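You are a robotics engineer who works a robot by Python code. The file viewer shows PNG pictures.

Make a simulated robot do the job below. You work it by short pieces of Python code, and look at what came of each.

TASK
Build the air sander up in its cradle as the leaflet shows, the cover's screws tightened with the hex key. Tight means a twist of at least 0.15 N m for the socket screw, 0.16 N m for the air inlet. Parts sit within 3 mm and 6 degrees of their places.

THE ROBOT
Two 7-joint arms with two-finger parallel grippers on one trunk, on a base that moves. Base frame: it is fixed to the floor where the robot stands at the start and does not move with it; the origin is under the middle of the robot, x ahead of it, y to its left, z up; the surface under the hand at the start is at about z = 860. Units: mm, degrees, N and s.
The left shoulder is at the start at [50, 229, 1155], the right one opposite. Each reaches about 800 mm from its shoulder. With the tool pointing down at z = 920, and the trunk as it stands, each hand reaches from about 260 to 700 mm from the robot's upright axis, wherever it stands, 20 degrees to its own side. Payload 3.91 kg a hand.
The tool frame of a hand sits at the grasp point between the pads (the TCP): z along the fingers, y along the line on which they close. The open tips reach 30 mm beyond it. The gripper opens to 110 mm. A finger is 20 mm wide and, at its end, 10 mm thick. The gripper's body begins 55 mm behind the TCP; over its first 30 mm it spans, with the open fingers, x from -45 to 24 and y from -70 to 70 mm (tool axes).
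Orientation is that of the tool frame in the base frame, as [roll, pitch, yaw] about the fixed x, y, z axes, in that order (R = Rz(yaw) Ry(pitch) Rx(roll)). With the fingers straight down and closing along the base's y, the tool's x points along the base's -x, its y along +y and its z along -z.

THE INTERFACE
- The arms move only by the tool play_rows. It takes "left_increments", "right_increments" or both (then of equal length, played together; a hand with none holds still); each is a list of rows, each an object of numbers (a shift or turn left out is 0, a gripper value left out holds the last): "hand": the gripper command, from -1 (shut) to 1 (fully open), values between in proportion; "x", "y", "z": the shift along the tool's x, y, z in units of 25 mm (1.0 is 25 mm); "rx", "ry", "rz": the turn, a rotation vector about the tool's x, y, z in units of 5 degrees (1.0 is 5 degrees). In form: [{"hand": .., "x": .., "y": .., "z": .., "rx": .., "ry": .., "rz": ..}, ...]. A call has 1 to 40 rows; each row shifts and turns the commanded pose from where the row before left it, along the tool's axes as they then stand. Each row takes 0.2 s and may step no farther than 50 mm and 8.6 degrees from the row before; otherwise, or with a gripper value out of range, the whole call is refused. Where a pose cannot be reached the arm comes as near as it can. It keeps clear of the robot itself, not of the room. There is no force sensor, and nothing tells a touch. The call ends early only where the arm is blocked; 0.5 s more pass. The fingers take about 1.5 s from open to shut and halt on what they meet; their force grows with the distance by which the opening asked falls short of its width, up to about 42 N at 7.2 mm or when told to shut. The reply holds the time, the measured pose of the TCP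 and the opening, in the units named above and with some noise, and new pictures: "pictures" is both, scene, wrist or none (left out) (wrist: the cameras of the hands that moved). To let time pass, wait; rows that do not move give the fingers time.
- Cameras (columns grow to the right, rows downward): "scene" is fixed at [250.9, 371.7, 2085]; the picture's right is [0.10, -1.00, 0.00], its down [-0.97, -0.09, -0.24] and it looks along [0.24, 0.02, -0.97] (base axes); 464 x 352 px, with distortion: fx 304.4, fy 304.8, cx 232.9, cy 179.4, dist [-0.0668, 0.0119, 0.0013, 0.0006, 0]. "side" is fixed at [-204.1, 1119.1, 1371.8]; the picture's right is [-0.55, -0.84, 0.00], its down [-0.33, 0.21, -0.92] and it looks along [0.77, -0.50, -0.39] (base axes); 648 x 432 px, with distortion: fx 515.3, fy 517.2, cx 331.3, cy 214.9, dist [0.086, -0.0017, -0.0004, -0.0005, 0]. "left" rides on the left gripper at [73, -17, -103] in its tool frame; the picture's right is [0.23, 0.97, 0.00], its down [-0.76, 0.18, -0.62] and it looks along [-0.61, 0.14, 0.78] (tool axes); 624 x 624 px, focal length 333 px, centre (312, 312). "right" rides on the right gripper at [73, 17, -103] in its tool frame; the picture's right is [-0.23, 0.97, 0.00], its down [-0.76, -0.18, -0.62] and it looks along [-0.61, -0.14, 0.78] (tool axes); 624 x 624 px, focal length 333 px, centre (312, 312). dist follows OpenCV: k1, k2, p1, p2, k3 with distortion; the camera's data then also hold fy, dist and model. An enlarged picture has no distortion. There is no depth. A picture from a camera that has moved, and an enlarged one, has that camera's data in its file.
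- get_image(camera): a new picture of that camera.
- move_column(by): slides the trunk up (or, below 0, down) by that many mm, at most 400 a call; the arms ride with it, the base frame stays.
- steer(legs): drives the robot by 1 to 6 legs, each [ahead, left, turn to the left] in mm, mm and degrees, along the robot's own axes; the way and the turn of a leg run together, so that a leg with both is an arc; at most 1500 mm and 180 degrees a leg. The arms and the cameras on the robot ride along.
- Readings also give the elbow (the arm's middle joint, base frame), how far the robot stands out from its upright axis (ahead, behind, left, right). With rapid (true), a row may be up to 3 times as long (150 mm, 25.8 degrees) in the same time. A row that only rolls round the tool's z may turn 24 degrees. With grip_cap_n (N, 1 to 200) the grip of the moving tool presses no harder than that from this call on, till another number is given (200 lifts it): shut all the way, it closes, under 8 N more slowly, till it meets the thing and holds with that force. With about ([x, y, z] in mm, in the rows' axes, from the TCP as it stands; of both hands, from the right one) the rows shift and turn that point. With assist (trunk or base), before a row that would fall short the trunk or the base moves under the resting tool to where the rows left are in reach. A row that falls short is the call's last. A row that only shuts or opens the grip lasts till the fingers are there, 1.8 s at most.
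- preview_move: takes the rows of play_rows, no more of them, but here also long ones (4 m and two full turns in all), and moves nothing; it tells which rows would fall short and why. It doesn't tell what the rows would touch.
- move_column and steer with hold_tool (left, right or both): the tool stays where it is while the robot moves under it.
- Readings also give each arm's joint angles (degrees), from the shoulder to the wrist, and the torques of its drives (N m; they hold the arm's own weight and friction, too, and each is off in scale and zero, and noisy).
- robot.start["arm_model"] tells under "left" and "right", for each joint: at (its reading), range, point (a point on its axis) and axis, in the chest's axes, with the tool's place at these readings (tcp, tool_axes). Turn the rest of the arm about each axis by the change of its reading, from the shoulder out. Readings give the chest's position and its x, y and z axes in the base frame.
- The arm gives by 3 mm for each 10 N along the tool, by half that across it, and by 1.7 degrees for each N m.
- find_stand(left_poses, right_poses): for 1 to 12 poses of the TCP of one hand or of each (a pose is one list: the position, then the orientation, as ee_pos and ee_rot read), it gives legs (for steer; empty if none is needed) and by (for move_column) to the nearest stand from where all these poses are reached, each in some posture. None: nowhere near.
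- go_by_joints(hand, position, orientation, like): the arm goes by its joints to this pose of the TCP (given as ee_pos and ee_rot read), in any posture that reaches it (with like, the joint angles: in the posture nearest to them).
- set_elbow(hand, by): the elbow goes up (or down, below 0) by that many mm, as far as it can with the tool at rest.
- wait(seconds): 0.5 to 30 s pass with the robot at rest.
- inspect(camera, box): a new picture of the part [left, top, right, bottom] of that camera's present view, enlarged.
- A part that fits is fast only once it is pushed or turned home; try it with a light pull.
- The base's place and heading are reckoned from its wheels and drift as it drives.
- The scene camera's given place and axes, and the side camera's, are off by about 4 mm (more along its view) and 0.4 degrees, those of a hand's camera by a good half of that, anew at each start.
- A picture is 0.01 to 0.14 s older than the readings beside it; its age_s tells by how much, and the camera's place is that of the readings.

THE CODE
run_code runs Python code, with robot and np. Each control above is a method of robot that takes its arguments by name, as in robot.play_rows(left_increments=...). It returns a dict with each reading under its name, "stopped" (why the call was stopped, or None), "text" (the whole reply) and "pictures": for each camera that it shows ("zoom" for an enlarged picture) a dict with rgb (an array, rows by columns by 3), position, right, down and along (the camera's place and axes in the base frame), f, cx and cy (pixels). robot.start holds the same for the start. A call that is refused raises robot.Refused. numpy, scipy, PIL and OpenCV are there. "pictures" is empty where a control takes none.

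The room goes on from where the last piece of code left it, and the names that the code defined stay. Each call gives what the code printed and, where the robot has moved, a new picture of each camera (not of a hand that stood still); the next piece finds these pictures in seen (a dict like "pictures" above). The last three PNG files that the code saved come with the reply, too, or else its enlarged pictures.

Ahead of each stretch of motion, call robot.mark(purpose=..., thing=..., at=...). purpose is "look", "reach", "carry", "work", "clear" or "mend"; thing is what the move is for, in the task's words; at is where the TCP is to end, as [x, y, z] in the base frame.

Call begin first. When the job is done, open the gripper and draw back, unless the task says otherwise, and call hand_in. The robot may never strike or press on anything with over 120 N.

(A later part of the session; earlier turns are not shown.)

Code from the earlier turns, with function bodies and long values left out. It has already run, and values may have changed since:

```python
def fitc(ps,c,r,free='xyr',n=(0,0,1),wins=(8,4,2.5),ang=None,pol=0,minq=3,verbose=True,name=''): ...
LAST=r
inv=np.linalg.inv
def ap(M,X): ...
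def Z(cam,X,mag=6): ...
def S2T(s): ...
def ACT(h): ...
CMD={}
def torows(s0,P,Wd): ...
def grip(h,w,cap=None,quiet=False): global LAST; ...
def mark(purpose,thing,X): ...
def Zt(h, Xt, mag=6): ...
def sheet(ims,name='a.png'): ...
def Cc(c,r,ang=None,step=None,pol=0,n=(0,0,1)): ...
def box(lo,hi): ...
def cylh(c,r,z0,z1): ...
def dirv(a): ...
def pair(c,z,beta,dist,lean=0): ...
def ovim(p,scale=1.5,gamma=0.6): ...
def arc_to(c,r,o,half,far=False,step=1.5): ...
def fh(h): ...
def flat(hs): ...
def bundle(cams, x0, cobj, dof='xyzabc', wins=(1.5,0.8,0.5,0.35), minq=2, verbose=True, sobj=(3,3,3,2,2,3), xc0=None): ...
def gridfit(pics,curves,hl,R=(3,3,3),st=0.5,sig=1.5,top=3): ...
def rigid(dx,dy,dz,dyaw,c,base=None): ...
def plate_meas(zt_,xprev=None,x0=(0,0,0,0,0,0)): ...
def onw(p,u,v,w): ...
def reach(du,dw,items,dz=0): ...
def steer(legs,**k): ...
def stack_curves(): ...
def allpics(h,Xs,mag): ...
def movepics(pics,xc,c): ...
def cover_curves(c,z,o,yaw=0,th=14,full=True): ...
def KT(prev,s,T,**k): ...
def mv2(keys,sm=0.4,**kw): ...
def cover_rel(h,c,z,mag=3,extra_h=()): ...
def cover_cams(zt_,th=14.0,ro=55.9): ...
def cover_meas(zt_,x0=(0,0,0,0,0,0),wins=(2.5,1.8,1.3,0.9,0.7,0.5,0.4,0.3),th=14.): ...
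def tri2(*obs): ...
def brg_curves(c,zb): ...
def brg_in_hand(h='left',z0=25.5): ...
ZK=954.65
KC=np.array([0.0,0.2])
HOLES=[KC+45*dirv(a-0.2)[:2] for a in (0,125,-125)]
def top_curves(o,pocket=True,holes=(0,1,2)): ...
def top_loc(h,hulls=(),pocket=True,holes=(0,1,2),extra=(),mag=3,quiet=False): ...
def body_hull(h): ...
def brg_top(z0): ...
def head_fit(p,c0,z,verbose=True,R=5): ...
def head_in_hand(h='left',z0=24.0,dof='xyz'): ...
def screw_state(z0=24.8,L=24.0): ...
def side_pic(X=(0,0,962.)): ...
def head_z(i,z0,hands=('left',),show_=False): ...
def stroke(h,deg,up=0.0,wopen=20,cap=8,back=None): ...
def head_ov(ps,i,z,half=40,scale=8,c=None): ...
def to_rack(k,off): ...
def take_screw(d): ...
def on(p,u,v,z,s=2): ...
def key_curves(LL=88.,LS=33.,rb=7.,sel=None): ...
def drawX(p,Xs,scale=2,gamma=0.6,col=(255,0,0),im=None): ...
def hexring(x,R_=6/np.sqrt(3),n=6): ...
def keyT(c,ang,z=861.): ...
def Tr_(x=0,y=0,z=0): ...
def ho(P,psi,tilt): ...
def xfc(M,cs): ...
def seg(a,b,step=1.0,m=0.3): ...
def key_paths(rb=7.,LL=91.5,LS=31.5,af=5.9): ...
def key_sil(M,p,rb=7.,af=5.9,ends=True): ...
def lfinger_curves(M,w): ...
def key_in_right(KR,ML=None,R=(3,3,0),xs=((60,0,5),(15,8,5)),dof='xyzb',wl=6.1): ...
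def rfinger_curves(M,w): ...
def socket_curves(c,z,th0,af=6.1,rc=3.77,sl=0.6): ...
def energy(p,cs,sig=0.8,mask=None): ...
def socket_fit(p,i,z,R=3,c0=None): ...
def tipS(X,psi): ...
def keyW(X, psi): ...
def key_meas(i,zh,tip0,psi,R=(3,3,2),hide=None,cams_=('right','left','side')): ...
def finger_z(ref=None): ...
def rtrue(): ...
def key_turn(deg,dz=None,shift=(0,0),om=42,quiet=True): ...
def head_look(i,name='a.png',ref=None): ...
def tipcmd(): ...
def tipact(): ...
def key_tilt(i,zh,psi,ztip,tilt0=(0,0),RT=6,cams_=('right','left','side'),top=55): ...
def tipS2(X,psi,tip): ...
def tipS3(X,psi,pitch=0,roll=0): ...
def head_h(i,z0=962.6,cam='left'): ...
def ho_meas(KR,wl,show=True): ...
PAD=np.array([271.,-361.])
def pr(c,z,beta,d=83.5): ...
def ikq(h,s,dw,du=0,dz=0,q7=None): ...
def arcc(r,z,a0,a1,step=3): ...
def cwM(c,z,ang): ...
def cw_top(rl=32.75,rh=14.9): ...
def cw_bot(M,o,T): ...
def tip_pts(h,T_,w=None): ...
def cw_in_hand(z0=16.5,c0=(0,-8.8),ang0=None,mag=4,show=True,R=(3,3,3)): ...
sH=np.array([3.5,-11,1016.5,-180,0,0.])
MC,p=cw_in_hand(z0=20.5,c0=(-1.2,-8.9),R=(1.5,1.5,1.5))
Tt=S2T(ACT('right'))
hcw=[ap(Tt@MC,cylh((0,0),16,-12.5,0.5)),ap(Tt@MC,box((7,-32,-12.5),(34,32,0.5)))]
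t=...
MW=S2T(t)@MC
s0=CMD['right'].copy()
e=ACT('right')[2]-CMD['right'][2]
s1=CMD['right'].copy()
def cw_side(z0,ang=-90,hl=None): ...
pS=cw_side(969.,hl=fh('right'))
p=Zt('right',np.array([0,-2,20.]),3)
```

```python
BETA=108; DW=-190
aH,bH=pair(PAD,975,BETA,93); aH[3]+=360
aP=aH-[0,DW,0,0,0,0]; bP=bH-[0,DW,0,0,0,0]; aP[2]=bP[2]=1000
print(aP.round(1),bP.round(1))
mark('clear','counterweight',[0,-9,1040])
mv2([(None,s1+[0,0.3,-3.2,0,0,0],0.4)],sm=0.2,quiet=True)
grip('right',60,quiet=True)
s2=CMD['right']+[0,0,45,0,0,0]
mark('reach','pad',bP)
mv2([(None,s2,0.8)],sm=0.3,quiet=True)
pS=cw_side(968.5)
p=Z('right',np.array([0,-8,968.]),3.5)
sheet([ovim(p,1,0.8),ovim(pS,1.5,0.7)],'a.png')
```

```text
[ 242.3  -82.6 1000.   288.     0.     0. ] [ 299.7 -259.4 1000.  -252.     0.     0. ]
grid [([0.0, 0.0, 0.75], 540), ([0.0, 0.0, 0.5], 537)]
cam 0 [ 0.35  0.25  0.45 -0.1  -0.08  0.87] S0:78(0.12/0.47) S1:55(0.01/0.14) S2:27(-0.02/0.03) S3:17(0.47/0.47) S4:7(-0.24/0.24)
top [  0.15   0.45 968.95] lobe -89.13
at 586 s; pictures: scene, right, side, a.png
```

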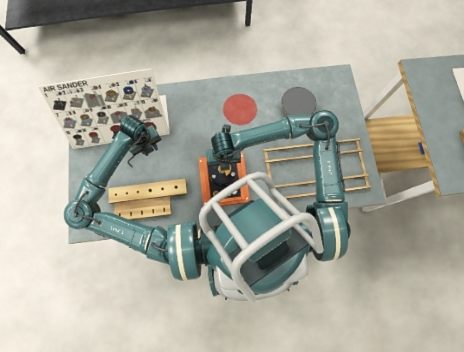

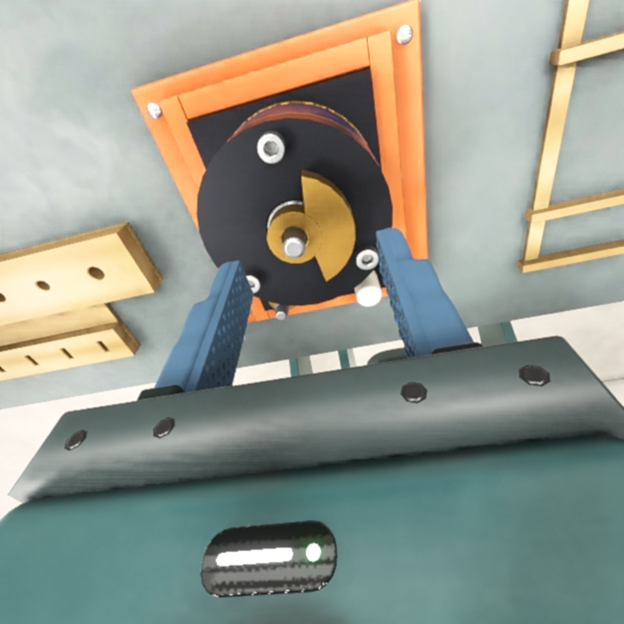

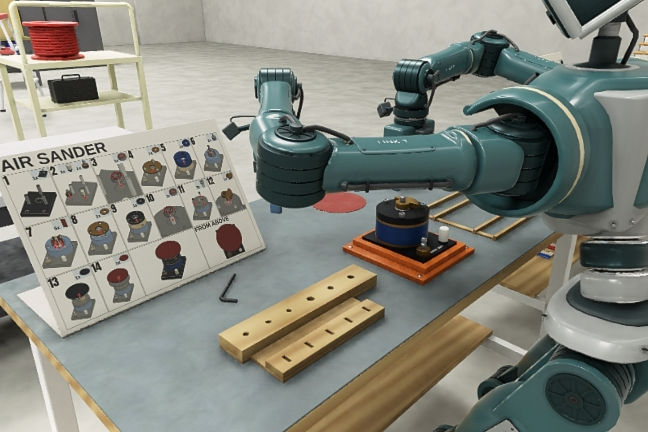

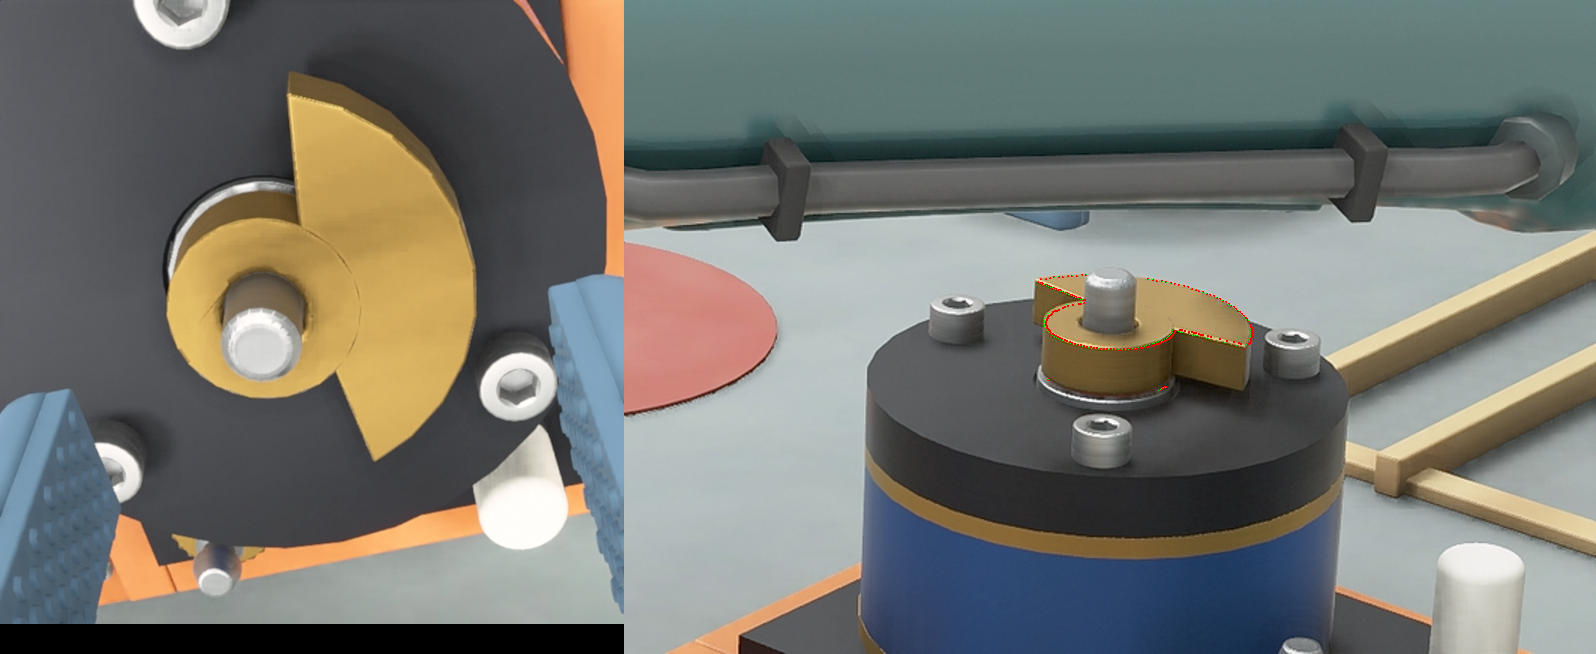

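```python
M=cwM((-0.2,0.2),968.8,-90); c=M[:3,3]
p=Z('right',np.array([0,-5,965.]),2.6)
st=[Cc((*hh,962.5),3.77,step=6) for hh in HOLES]+[Cc((*KC,ZK),55.8,step=1)]
hl=flat(fh('right')+[body_hull('right'),cylh((0,0),6.5,968,982.5)])
g=gridfit([p],st,hl,R=(4,4,3),st=0.5,top=1)
cm=dict(pics=[p],static=st,moving=xfc(M,cw_top(rl=32.6)),hs=hl,hm=hl,sig=(5,5,5,0.2,0.2,1.5),c=c)
x,obs=bundle([cm],np.zeros(6),c,dof='xyzc',wins=(1.2,0.7,0.4),xc0=[np.r_[g,0,0,0]],minq=1.2)
ovim(p,1.5,0.7).save('a.png')
t=robot.preview_move(left_increments=torows(CMD['left'],np.array([[150,120,1030,240,0,0],aP]),[None]*2),right_increments=torows(CMD['right'],np.array([[140,-150,1030,-215,0,0],bP]),[None]*2))['text']; print(t)
```

```text
grid [([2.0, -1.0, 0.0], 853)]
cam 0 [ 1.55 -0.68 -0.11 -0.04 -0.01 -0.36] S0:52(-0.02/0.02) S2:25(0.05/0.13) S3:268(0.00/0.06) M0:64(-0.02/0.11) M1:62(0.04/0.07) M2:28(-0.04/0.06) M3:28(0.03/0.03)
obj [ 1.36 -0.39  1.53  0.    0.   -0.45] sd [0.16 0.08 0.33 0.16]
every row is in reach
at 586 s; pictures: scene, side, a.png
```

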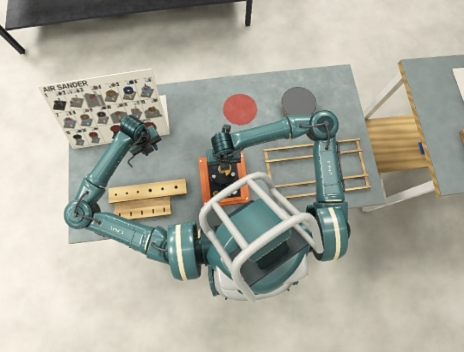

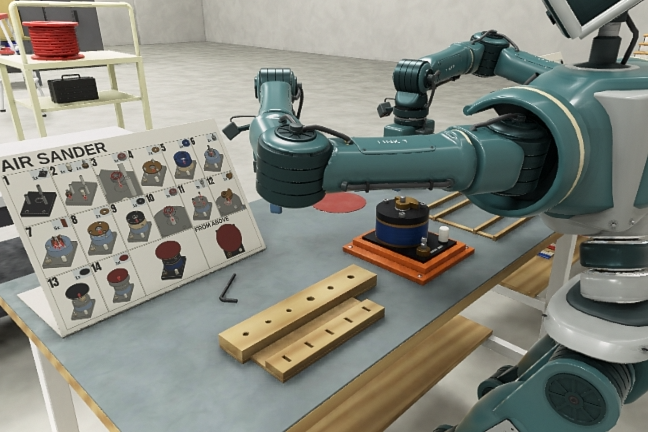

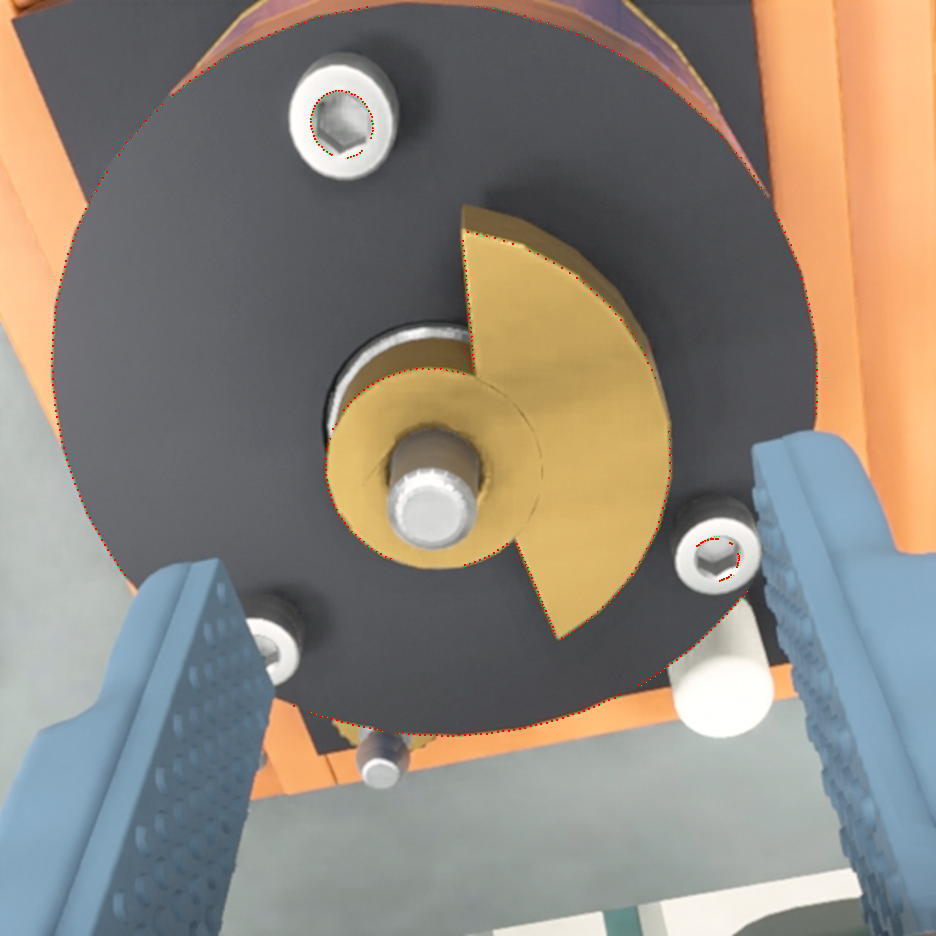

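```python
mark('reach','pad',aH)
mv2([(np.array([150,120,1030,240,0,0.]),np.array([140,-150,1030,-215,0,0.]),1.2,dict(w=45)),(aP,bP,1.4,dict(w=40))],sm=0.5)
r=steer([[0,DW,0]])
pS=side_pic((*PAD,890)); pl=Z('left',np.array([*PAD,898.]),1.6); pr_=Z('right',np.array([*PAD,898.]),1.6)
sheet([ovim(pl,1,0.7),ovim(pr_,1,0.7),ovim(pS,1,0.7)],'a.png')
```

```text
left t=590.0 act [239.17 -80.21 998.77 287.99   0.1   -0.  ] err [-3.09  2.34 -1.23 -0.01  0.1  -0.  ] w 39.6
    q [93.8, -1.3, -90.2, 47.2, -87.2, 92.4, 156.5] tq [16.67, 0.18, 4.7, -0.04, -0.04, -0.05, -0.05] chest z 1157.5
right t=590.0 act [ 300.7  -257.06 1001.25 -251.85    0.03    0.02] err [0.96 2.39 1.25 0.15 0.03 0.02] w 39.6
    q [96.9, 15.4, -99.7, 40.8, -79.7, 90.0, 96.7] tq [16.43, -0.67, 4.1, -0.79, -0.1, -0.06, 0.06] chest z 1157.5
None [298.6, 113.3, 13.2] [693.0, 295.0, 295.0, 357.0] 592.4
chest [-333.2 -261.2 1155. ] -0.01
left cmd [ 241.5 -272.4 1000.   287.9    0.     0. ] act [ 239.9 -269.8  999.1  287.9    0.1    0.1]
right cmd [ 298.7 -449.4 1000.  -252.1    0.     0. ] act [ 299.8 -447.7 1002.  -251.9    0.1   -0. ]
at 592 s; pictures: scene, right, left, side, a.png
```

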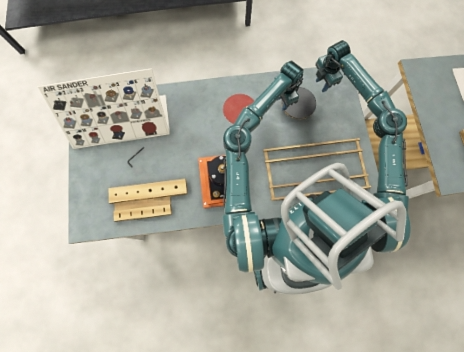

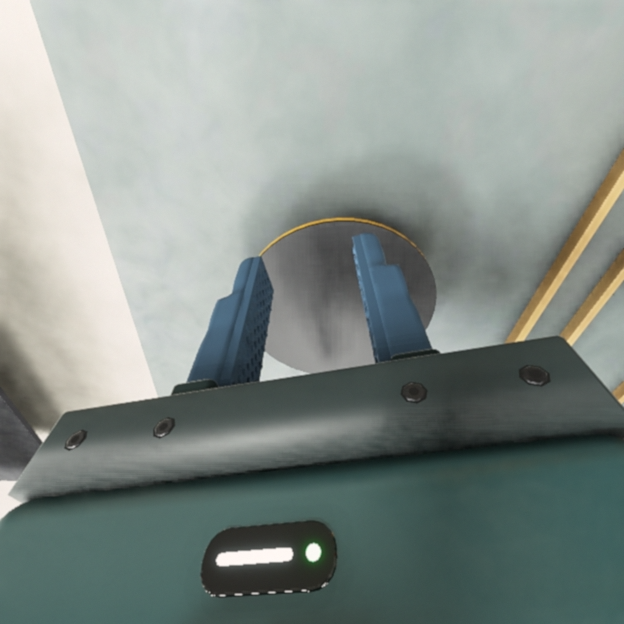

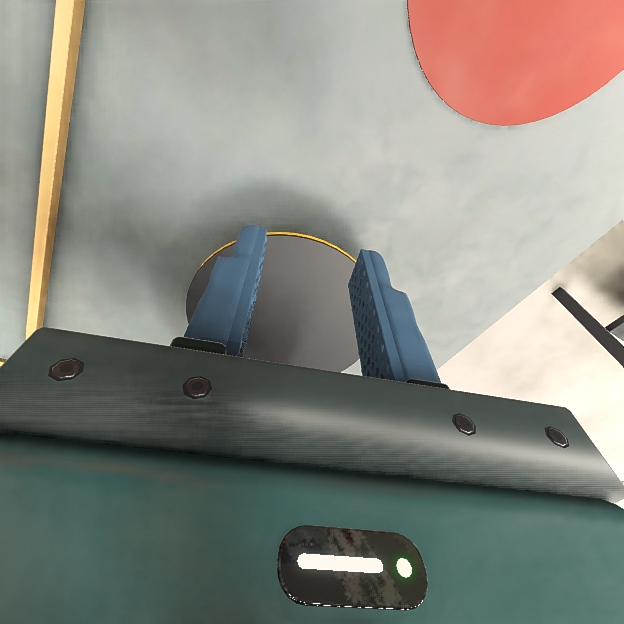

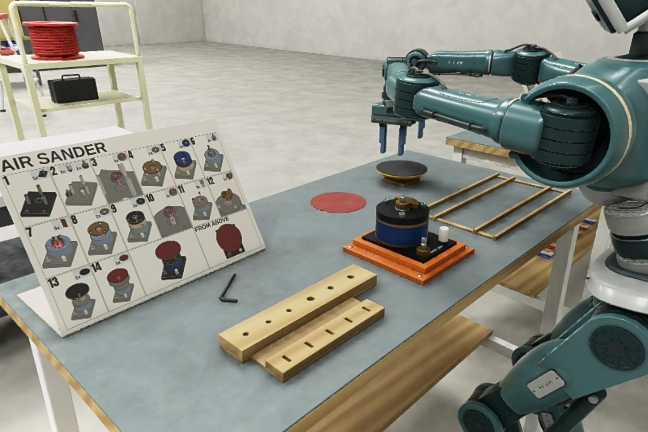

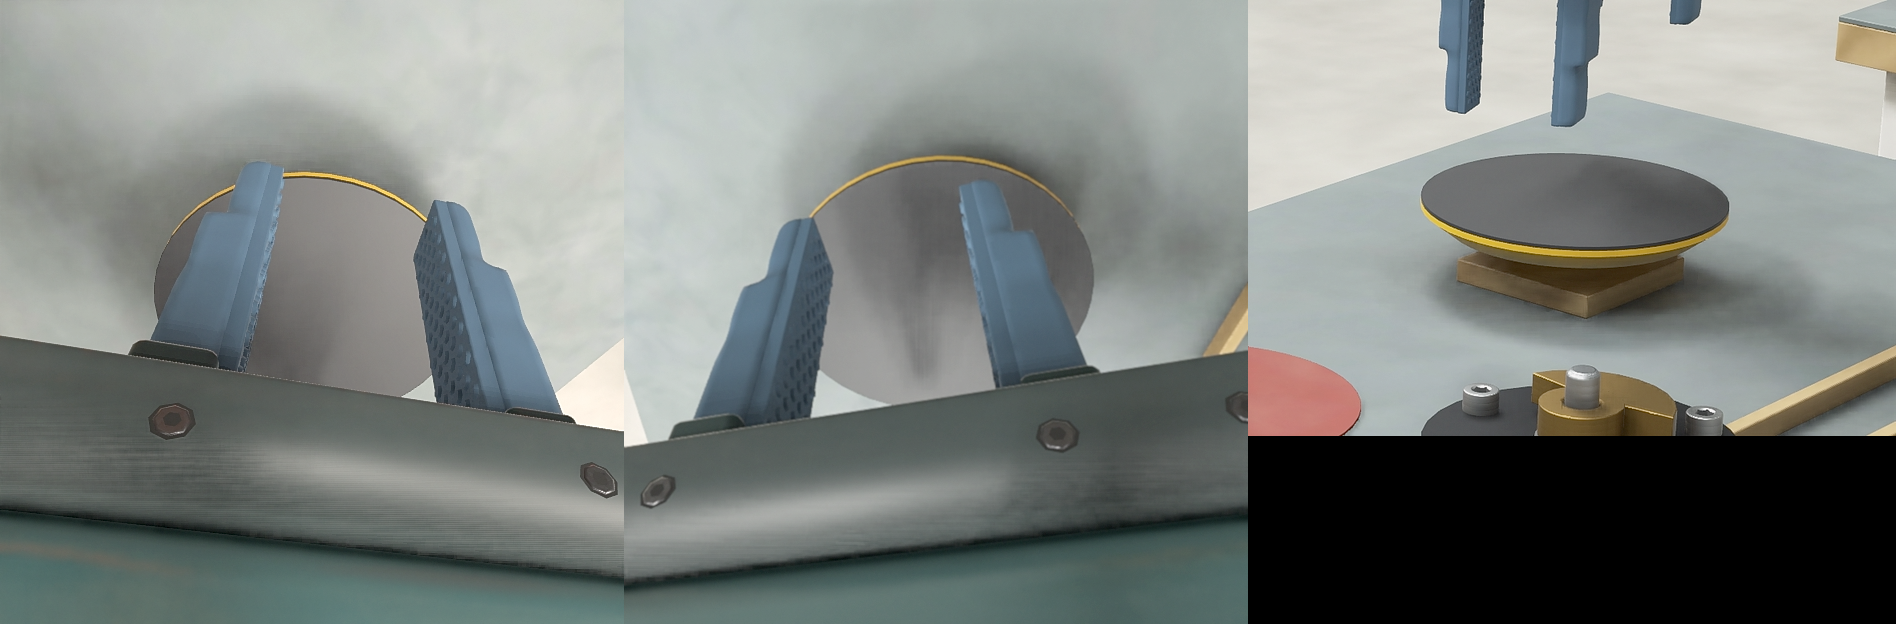

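```python
def rim_pics(h,c,z,R=75,mag=3.2):
    a=ACT(h); f=dirv(a[3])[:2]; sd=np.array([-f[1],f[0]])
    pts=[c-0.75*R*f+0.45*R*sd,c-0.75*R*f-0.45*R*sd,c+0.75*R*sd+0.1*R*f,c-0.75*R*sd+0.1*R*f,c+0.7*R*f]
    out=[]
    for q in pts:
        try: out.append(Z(h,np.array([*q,z]),mag))
        except Exception as e: pass
    return out
def pad_curves(c,z,o,R=74.85,t1=1.5,t2=5.0,half=62):
    return [Cc((*c,z),R,step=1),arc_to((*c,z-t1),R,o,half,step=1),arc_to((*c,z-t2),R,o,half,step=1)]
res={}; ims=[]
for h in ('left','right'):
    pics=rim_pics(h,PAD,898.); hl=flat(fh(h)+[body_hull(h)]); cs=pad_curves(PAD,898.,pics[0]['position']); c=np.array([*PAD,898.])
    g=gridfit(pics,cs,hl,R=(6,6,6),st=1,top=2,sig=2)
    cm=dict(pics=pics,static=cs,moving=[],hs=hl,hm=[],sig=(8,8,8,0.1,0.1,0.01),c=c)
    x,obs=bundle([cm],np.zeros(6),c,dof='',wins=(0.8,0.6,0.4),xc0=[np.r_[g,0,0,0]],minq=1.2)
    res[h]=c+x[:3]; print(h,res[h].round(2)); ims.append(ovim(pics[0],1,0.7))
pS['ov']=[]; cS,rS,_=fitc([pS],np.array([*PAD,898.]),75,free='xyr',wins=(8,4,2))
pS['ov']=[]; cS,rS,_=fitc([pS],cS,74.85,free='xyz',wins=(4,2))
sheet(ims,'a.png'); ovim(pS,3,0.7).crop((450,400,1550,1000)).save('b.png')
```

```text
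grid [([1.0, -1.0, 5.0], 1196), ([1.0, -2.0, 3.0], 1188)]
cam 0 [ 0.7  -2.12  2.68 -0.   -0.    0.  ] S0:207(-0.07/0.12) S1:167(0.06/0.08) S2:154(-0.02/0.05)
left [ 271.7  -363.12  900.68]
grid [([1.0, -5.0, 2.0], 1785), ([0.0, -4.0, 0.0], 1756)]
cam 0 [ 0.34 -4.76  2.04 -0.1   0.04  0.  ] S0:230(0.01/0.06) S1:236(-0.02/0.04) S2:233(0.01/0.04)
right [ 271.34 -365.76  900.04]
 c [ 273.93 -366.11  898.  ] dia 155.31 n 96 med 0.40 in 0.78
 c [ 242.65 -322.93  914.93] dia 149.70 n 96 med 0.41 in 0.79
at 592 s; pictures: a.png, b.png
```

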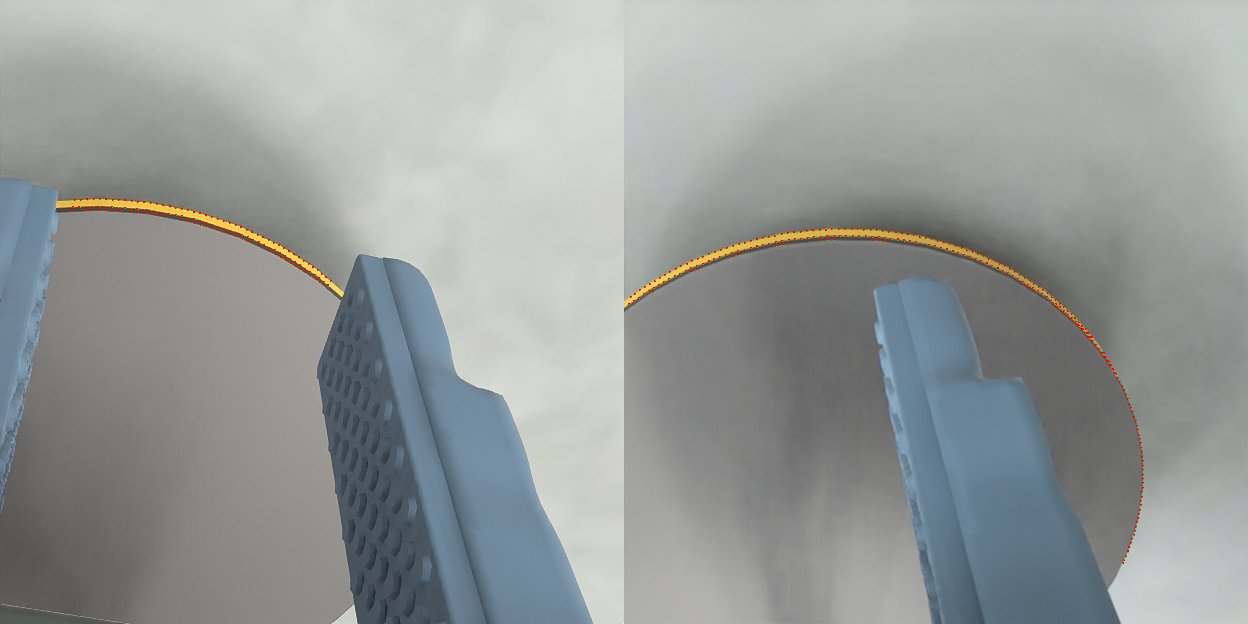

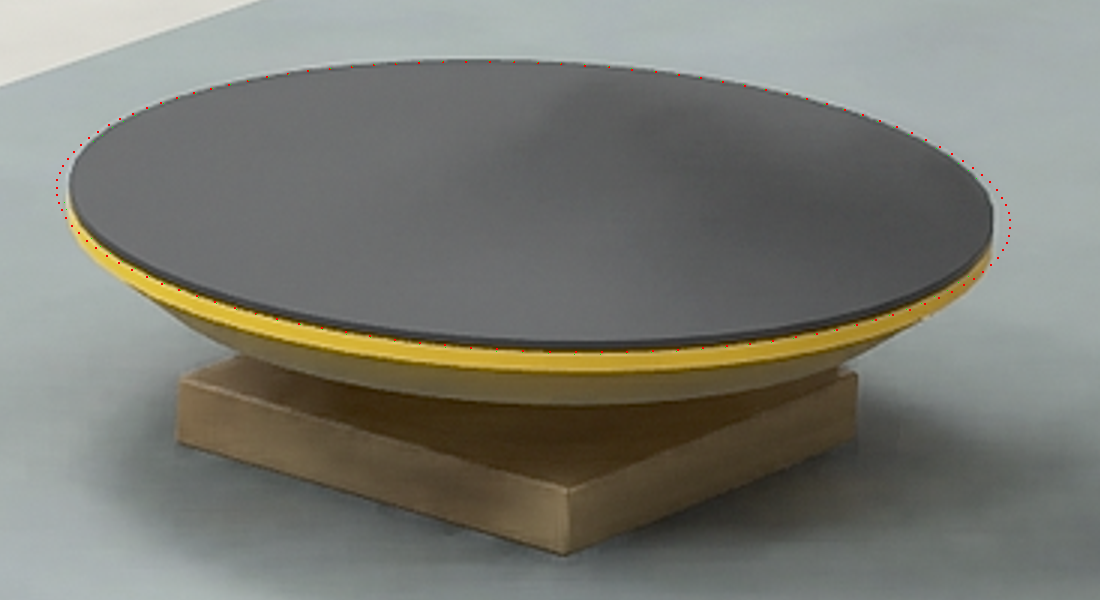

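```python
def pad_fit(h,c0,z0,R=74.85,Rg=(4,4,4),mag=3.2,hl2=(),t=(2.0,6.0),sigr=0.1):
    c0=np.array(c0[:2],float); c=np.array([*c0,z0])
    if h=='side':
        pics=[side_pic((*c0,z0-4))]; hl=flat(fh('left')+fh('right')+list(hl2))
    else:
        pics=rim_pics(h,c0,z0,mag=mag); hl=flat(fh(h)+[body_hull(h)]+fh('left' if h=='right' else 'right')+list(hl2))
    cs=pad_curves(c0,z0,pics[0]['position'],R=R,t1=t[0],t2=t[1],half=62 if h!='side' else 80)
    g=gridfit(pics,cs,hl,R=Rg,st=0.5,top=1,sig=1.2)
    cm=dict(pics=pics,static=cs,moving=[],hs=hl,hm=[],sig=(8,8,8 if h!='side' else 0.5,sigr,sigr,0.01),c=c)
    x,obs=bundle([cm],np.zeros(6),c,dof='',wins=(0.7,0.5,0.35),xc0=[np.r_[g,0,0,0]],minq=1.2)
    P=c+x[:3]
    if h!='side':
        Pt=ap(inv(S2T(ACT(h))),P[None])[0]; print(h,P.round(2),'in tool',Pt.round(2))
    else: print(h,P.round(2))
    return P,pics,x
PL,pl,_=pad_fit('left',(271.7,-363.5),900.5); PR,pr_,_=pad_fit('right',(271.3,-365.5),900.5); PS,ps_,_=pad_fit('side',(270,-363),900.,Rg=(5,5,0))
sheet([ovim(pl[2],1,0.7),ovim(pr_[0],1,0.7)],'a.png'); ovim(ps_[0],3,0.7).crop((450,400,1550,1000)).save('b.png')
```

```text
grid [([0.0, 1.0, 1.5], 1205)]
cam 0 [ 0.03  0.11  0.08 -0.02  0.    0.  ] S0:221(-0.00/0.05) S1:154(0.05/0.06) S2:120(-0.18/0.18)
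left [ 271.73 -363.39  900.58] in tool [-98.9    1.46  98.4 ]
grid [([0.0, 0.0, -0.5], 1962)]
cam 0 [-0.04  0.01 -0.5  -0.1   0.07  0.  ] S0:351(0.01/0.06) S1:235(0.03/0.04) S2:232(-0.10/0.11)
right [ 271.26 -365.49  900.  ] in tool [-87.17   1.63 101.89]
grid [([2.5, -0.5, 0.0], 1657)]
cam 0 [ 0.94  1.3   0.66 -0.05 -0.02  0.  ] S0:333(0.03/0.05) S1:160(-0.02/0.04) S2:40(-0.40/0.41)
side [ 270.94 -361.7   900.66]
at 592 s; pictures: a.png, b.png
```

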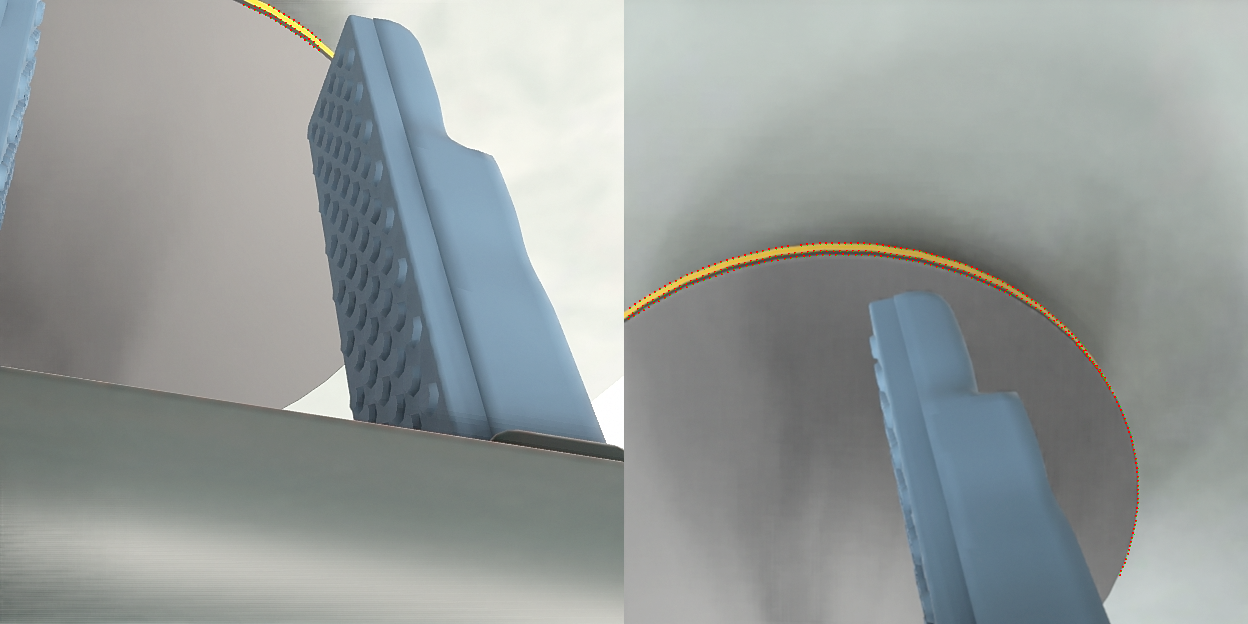

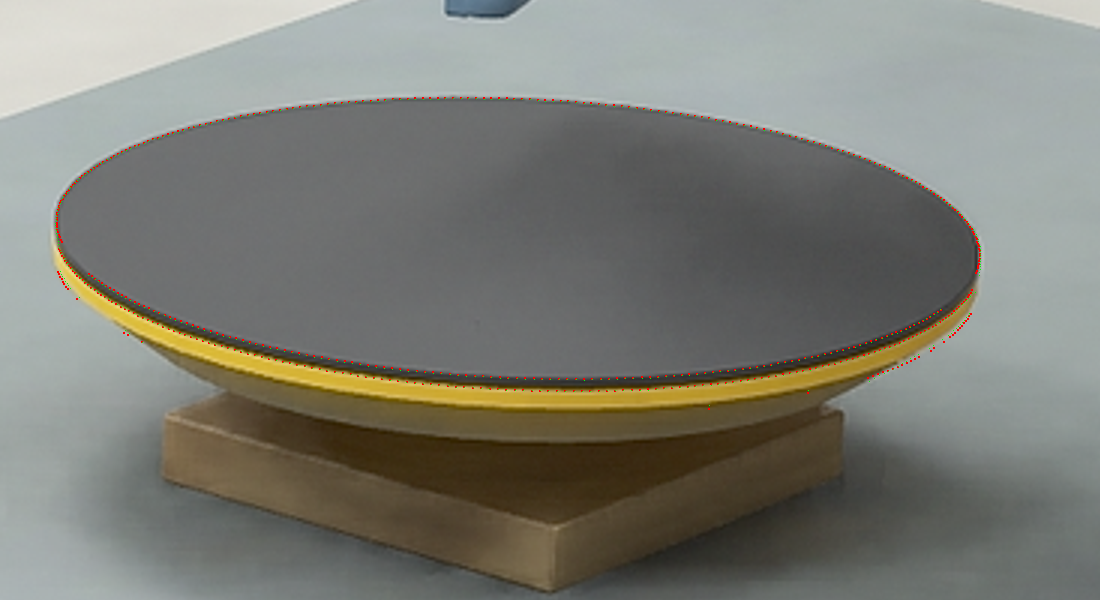

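```python
def toward(h,Pt,target):
    d=np.array(Pt,float)-np.array(target,float); s=CMD[h].copy(); s[:3]+=S2T(s)[:3,:3]@d; return s
a1=toward('left',(-98.9,1.46,98.4),(-89,0,19.5)); b1=toward('right',(-87.2,1.63,101.9),(-89,0,19.5)); print(a1.round(1),b1.round(1))
mark('reach','pad',a1)
mv2([(a1+[0,0,35,0,0,0],b1+[0,0,35,0,0,0],0.8),(a1,b1,0.9)],sm=0.4)
PL,pl,_=pad_fit('left',PL,900.5,t=(2,5.3),mag=2.6); PR,pr_,_=pad_fit('right',PR,900.3,t=(2,5.3),mag=2.6); PS,ps_,_=pad_fit('side',PS,900.6,Rg=(1,1,0),t=(2,5.3))
sheet([ovim(pl[0],1,0.7),ovim(pr_[1],1,0.7)],'a.png'); ovim(ps_[0],2,0.7).save('b.png')
```

```text
[ 245.9 -281.4  921.1  287.9    0.     0. ] [ 297.7 -451.6  917.6 -252.1    0.     0. ]
left t=594.8 act [ 243.03 -278.37  922.61  287.85    0.17    0.12] err [-2.91  3.02  1.51 -0.05  0.17  0.12] w 39.6
    q [86.5, -4.5, -93.3, 42.2, -90.3, 85.4, 154.6] tq [16.23, -0.05, 3.84, 0.05, -0.03, -0.03, -0.04] chest z 1158.1
right t=594.8 act [ 298.1  -447.89  920.54 -251.94    0.2     0.04] err [0.44 3.73 2.94 0.17 0.2  0.04] w 39.6
    q [89.4, 15.8, -101.1, 41.4, -81.9, 82.1, 97.0] tq [16.42, -1.29, 4.04, -0.9, -0.06, -0.02, -0.04] chest z 1158.1
grid [([-1.0, 3.5, 3.5], 739)]
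cam 0 [-0.9   1.81  1.16 -0.01  0.01  0.  ] S0:103(-0.02/0.04) S1:113(0.02/0.03) S2:113(-0.02/0.04)
left [ 270.83 -361.57  901.66] in tool [-87.78   0.92  20.69]
grid [([0.0, 2.5, 1.0], 832)]
cam 0 [-0.13  2.41  1.22 -0.    0.01 -0.  ] S0:136(-0.00/0.04) S1:132(-0.03/0.04) S2:129(0.02/0.04)
right [ 271.13 -363.08  901.52] in tool [-89.06  -0.67  18.71]
grid [([-0.5, 0.5, 0.0], 1184)]
cam 0 [-0.24  0.32  0.22 -0.02 -0.01  0.  ] S0:221(0.04/0.05) S1:117(0.02/0.03) S2:122(-0.16/0.16)
side [ 270.69 -361.38  900.82]
at 595 s; pictures: scene, right, left, side, a.png, b.png
```

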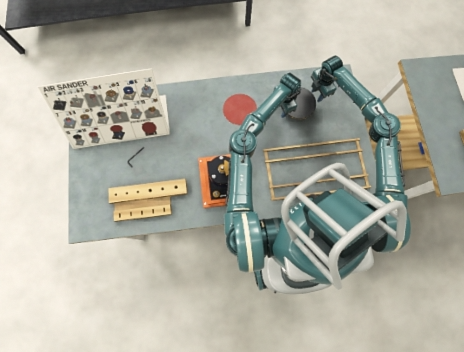

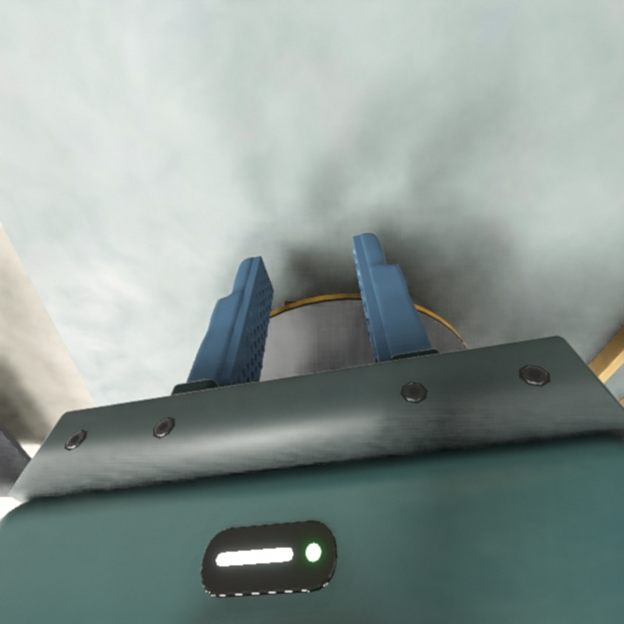

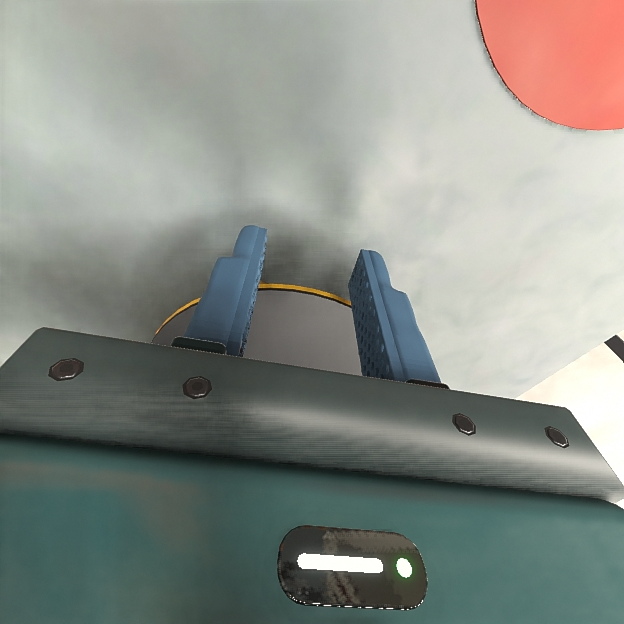

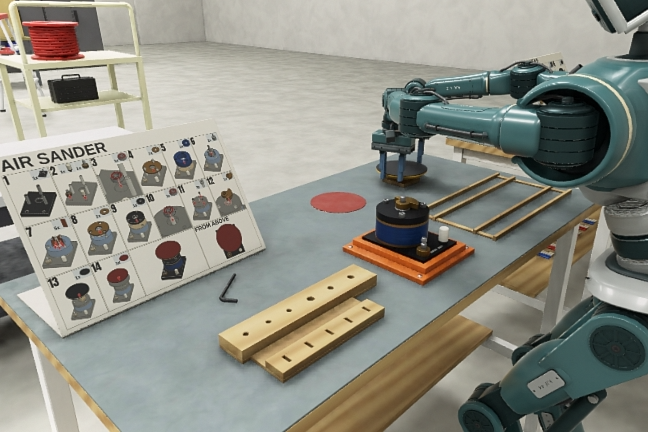

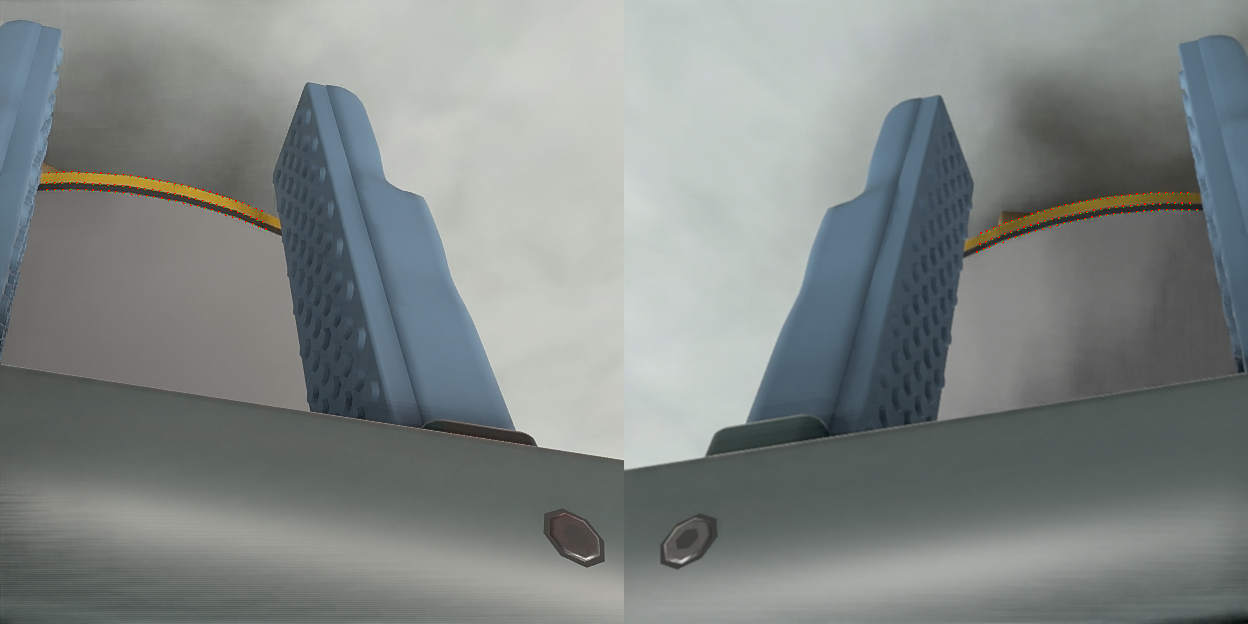

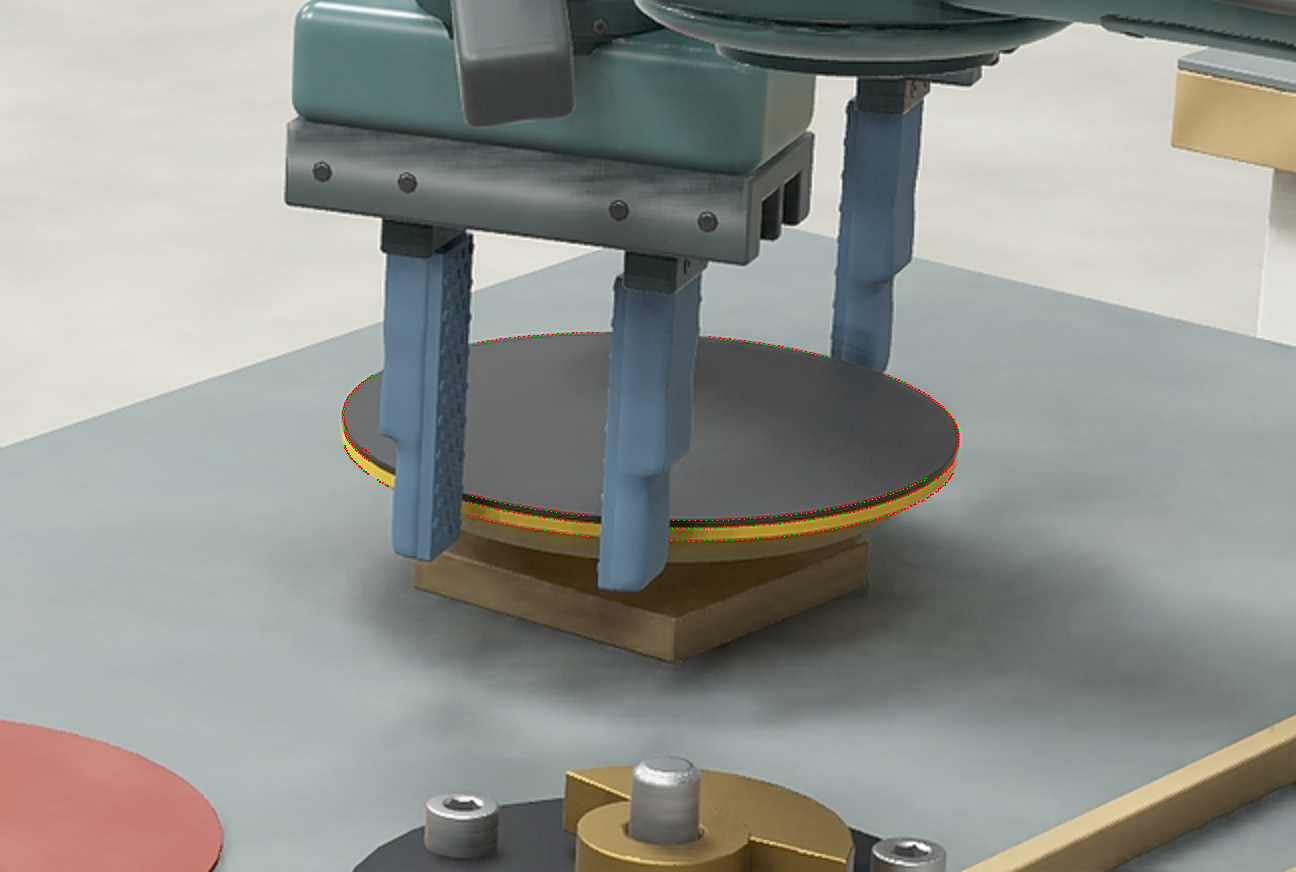

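```python
a2=toward('left',(-88.3,0.9,21),(-76,0,20)); b2=toward('right',(-89.6,-0.7,19),(-76,0,20))
tq0={h:np.array(LAST[h+'_joint torques']) for h in ('left','right')}
mv2([(a2,b2,1.2)],sm=0.3)
for h in tq0: print(h,(np.array(LAST[h+'_joint torques'])-tq0[h]).round(2))
mark('carry','pad',[0,0,1020])
mv2([(a2+[0,0,9,0,0,0],b2+[0,0,9,0,0,0],0.8)],sm=0.3)
PL,pl,_=pad_fit('left',PL,910,t=(2,5.3),mag=2.6); PR,pr_,_=pad_fit('right',PR,910,t=(2,5.3),mag=2.6); PS,ps_,_=pad_fit('side',PS,909.5,Rg=(2,2,3),t=(2,5.3),sigr=1)
sheet([ovim(pl[0],1,0.7),ovim(pr_[1],1,0.7)],'a.png'); ovim(ps_[0],2,0.7).save('b.png')
```

```text
left t=596.7 act [ 246.39 -285.15  919.93  288.03    0.92   -0.06] err [-4.19  7.67 -0.17  0.14  0.92 -0.06] w 39.6
    q [86.1, -7.8, -93.4, 36.5, -90.3, 86.1, 152.4] tq [17.97, -5.46, 5.92, 1.19, 0.69, -2.91, -0.05] chest z 1157.1
right t=596.7 act [ 295.72 -440.35  922.87 -252.58    0.81    0.03] err [ 1.57 -1.88  4.27 -0.48  0.81  0.03] w 39.5
    q [89.7, 15.3, -101.4, 42.4, -82.5, 82.3, 99.2] tq [16.43, -6.18, 7.02, 3.03, 2.21, -0.49, -0.08] chest z 1157.1
left [ 1.74 -5.41  2.08  1.14  0.72 -2.88 -0.01]
right [ 0.01 -4.89  2.98  3.93  2.27 -0.47 -0.04]
left t=598.1 act [ 246.   -285.26  927.75  288.08    1.05   -0.1 ] err [-4.57  7.56 -1.35  0.19  1.05 -0.1 ] w 39.6
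    q [86.9, -7.7, -93.2, 36.8, -90.0, 86.9, 152.5] tq [19.25, -4.51, 6.35, 1.07, 0.7, -2.62, -0.01] chest z 1157.0
right t=598.1 act [ 296.42 -441.62  928.42 -252.59    0.97    0.16] err [ 2.27 -3.14  0.82 -0.49  0.97  0.16] w 39.5
    q [90.4, 15.4, -101.3, 42.7, -82.4, 83.0, 99.4] tq [17.01, -5.78, 7.56, 2.25, 2.25, -0.52, -0.12] chest z 1157.0
grid [([1.0, 0.0, 0.0], 773)]
cam 0 [ 1.02 -0.57 -0.96 -0.02  0.01  0.  ] S0:86(-0.01/0.05) S1:110(0.03/0.04) S2:104(-0.05/0.06)
left [ 271.85 -362.14  909.04] in tool [-81.44   0.74  17.21]
grid [([2.5, -2.5, 2.5], 821)]
cam 0 [ 1.95 -1.81  1.23 -0.01  0.01 -0.  ] S0:98(-0.02/0.06) S1:115(-0.03/0.04) S2:118(0.04/0.05)
right [ 273.08 -364.89  911.23] in tool [-80.47  -0.73  15.83]
grid [([0.0, 2.0, -0.5], 1171)]
cam 0 [-0.28  1.79 -0.59 -0.94  0.29 -0.  ] S0:222(0.02/0.05) S1:122(0.00/0.04) S2:123(-0.17/0.18)
side [ 270.41 -359.58  908.91]
at 598 s; pictures: scene, right, left, side, a.png, b.png
```

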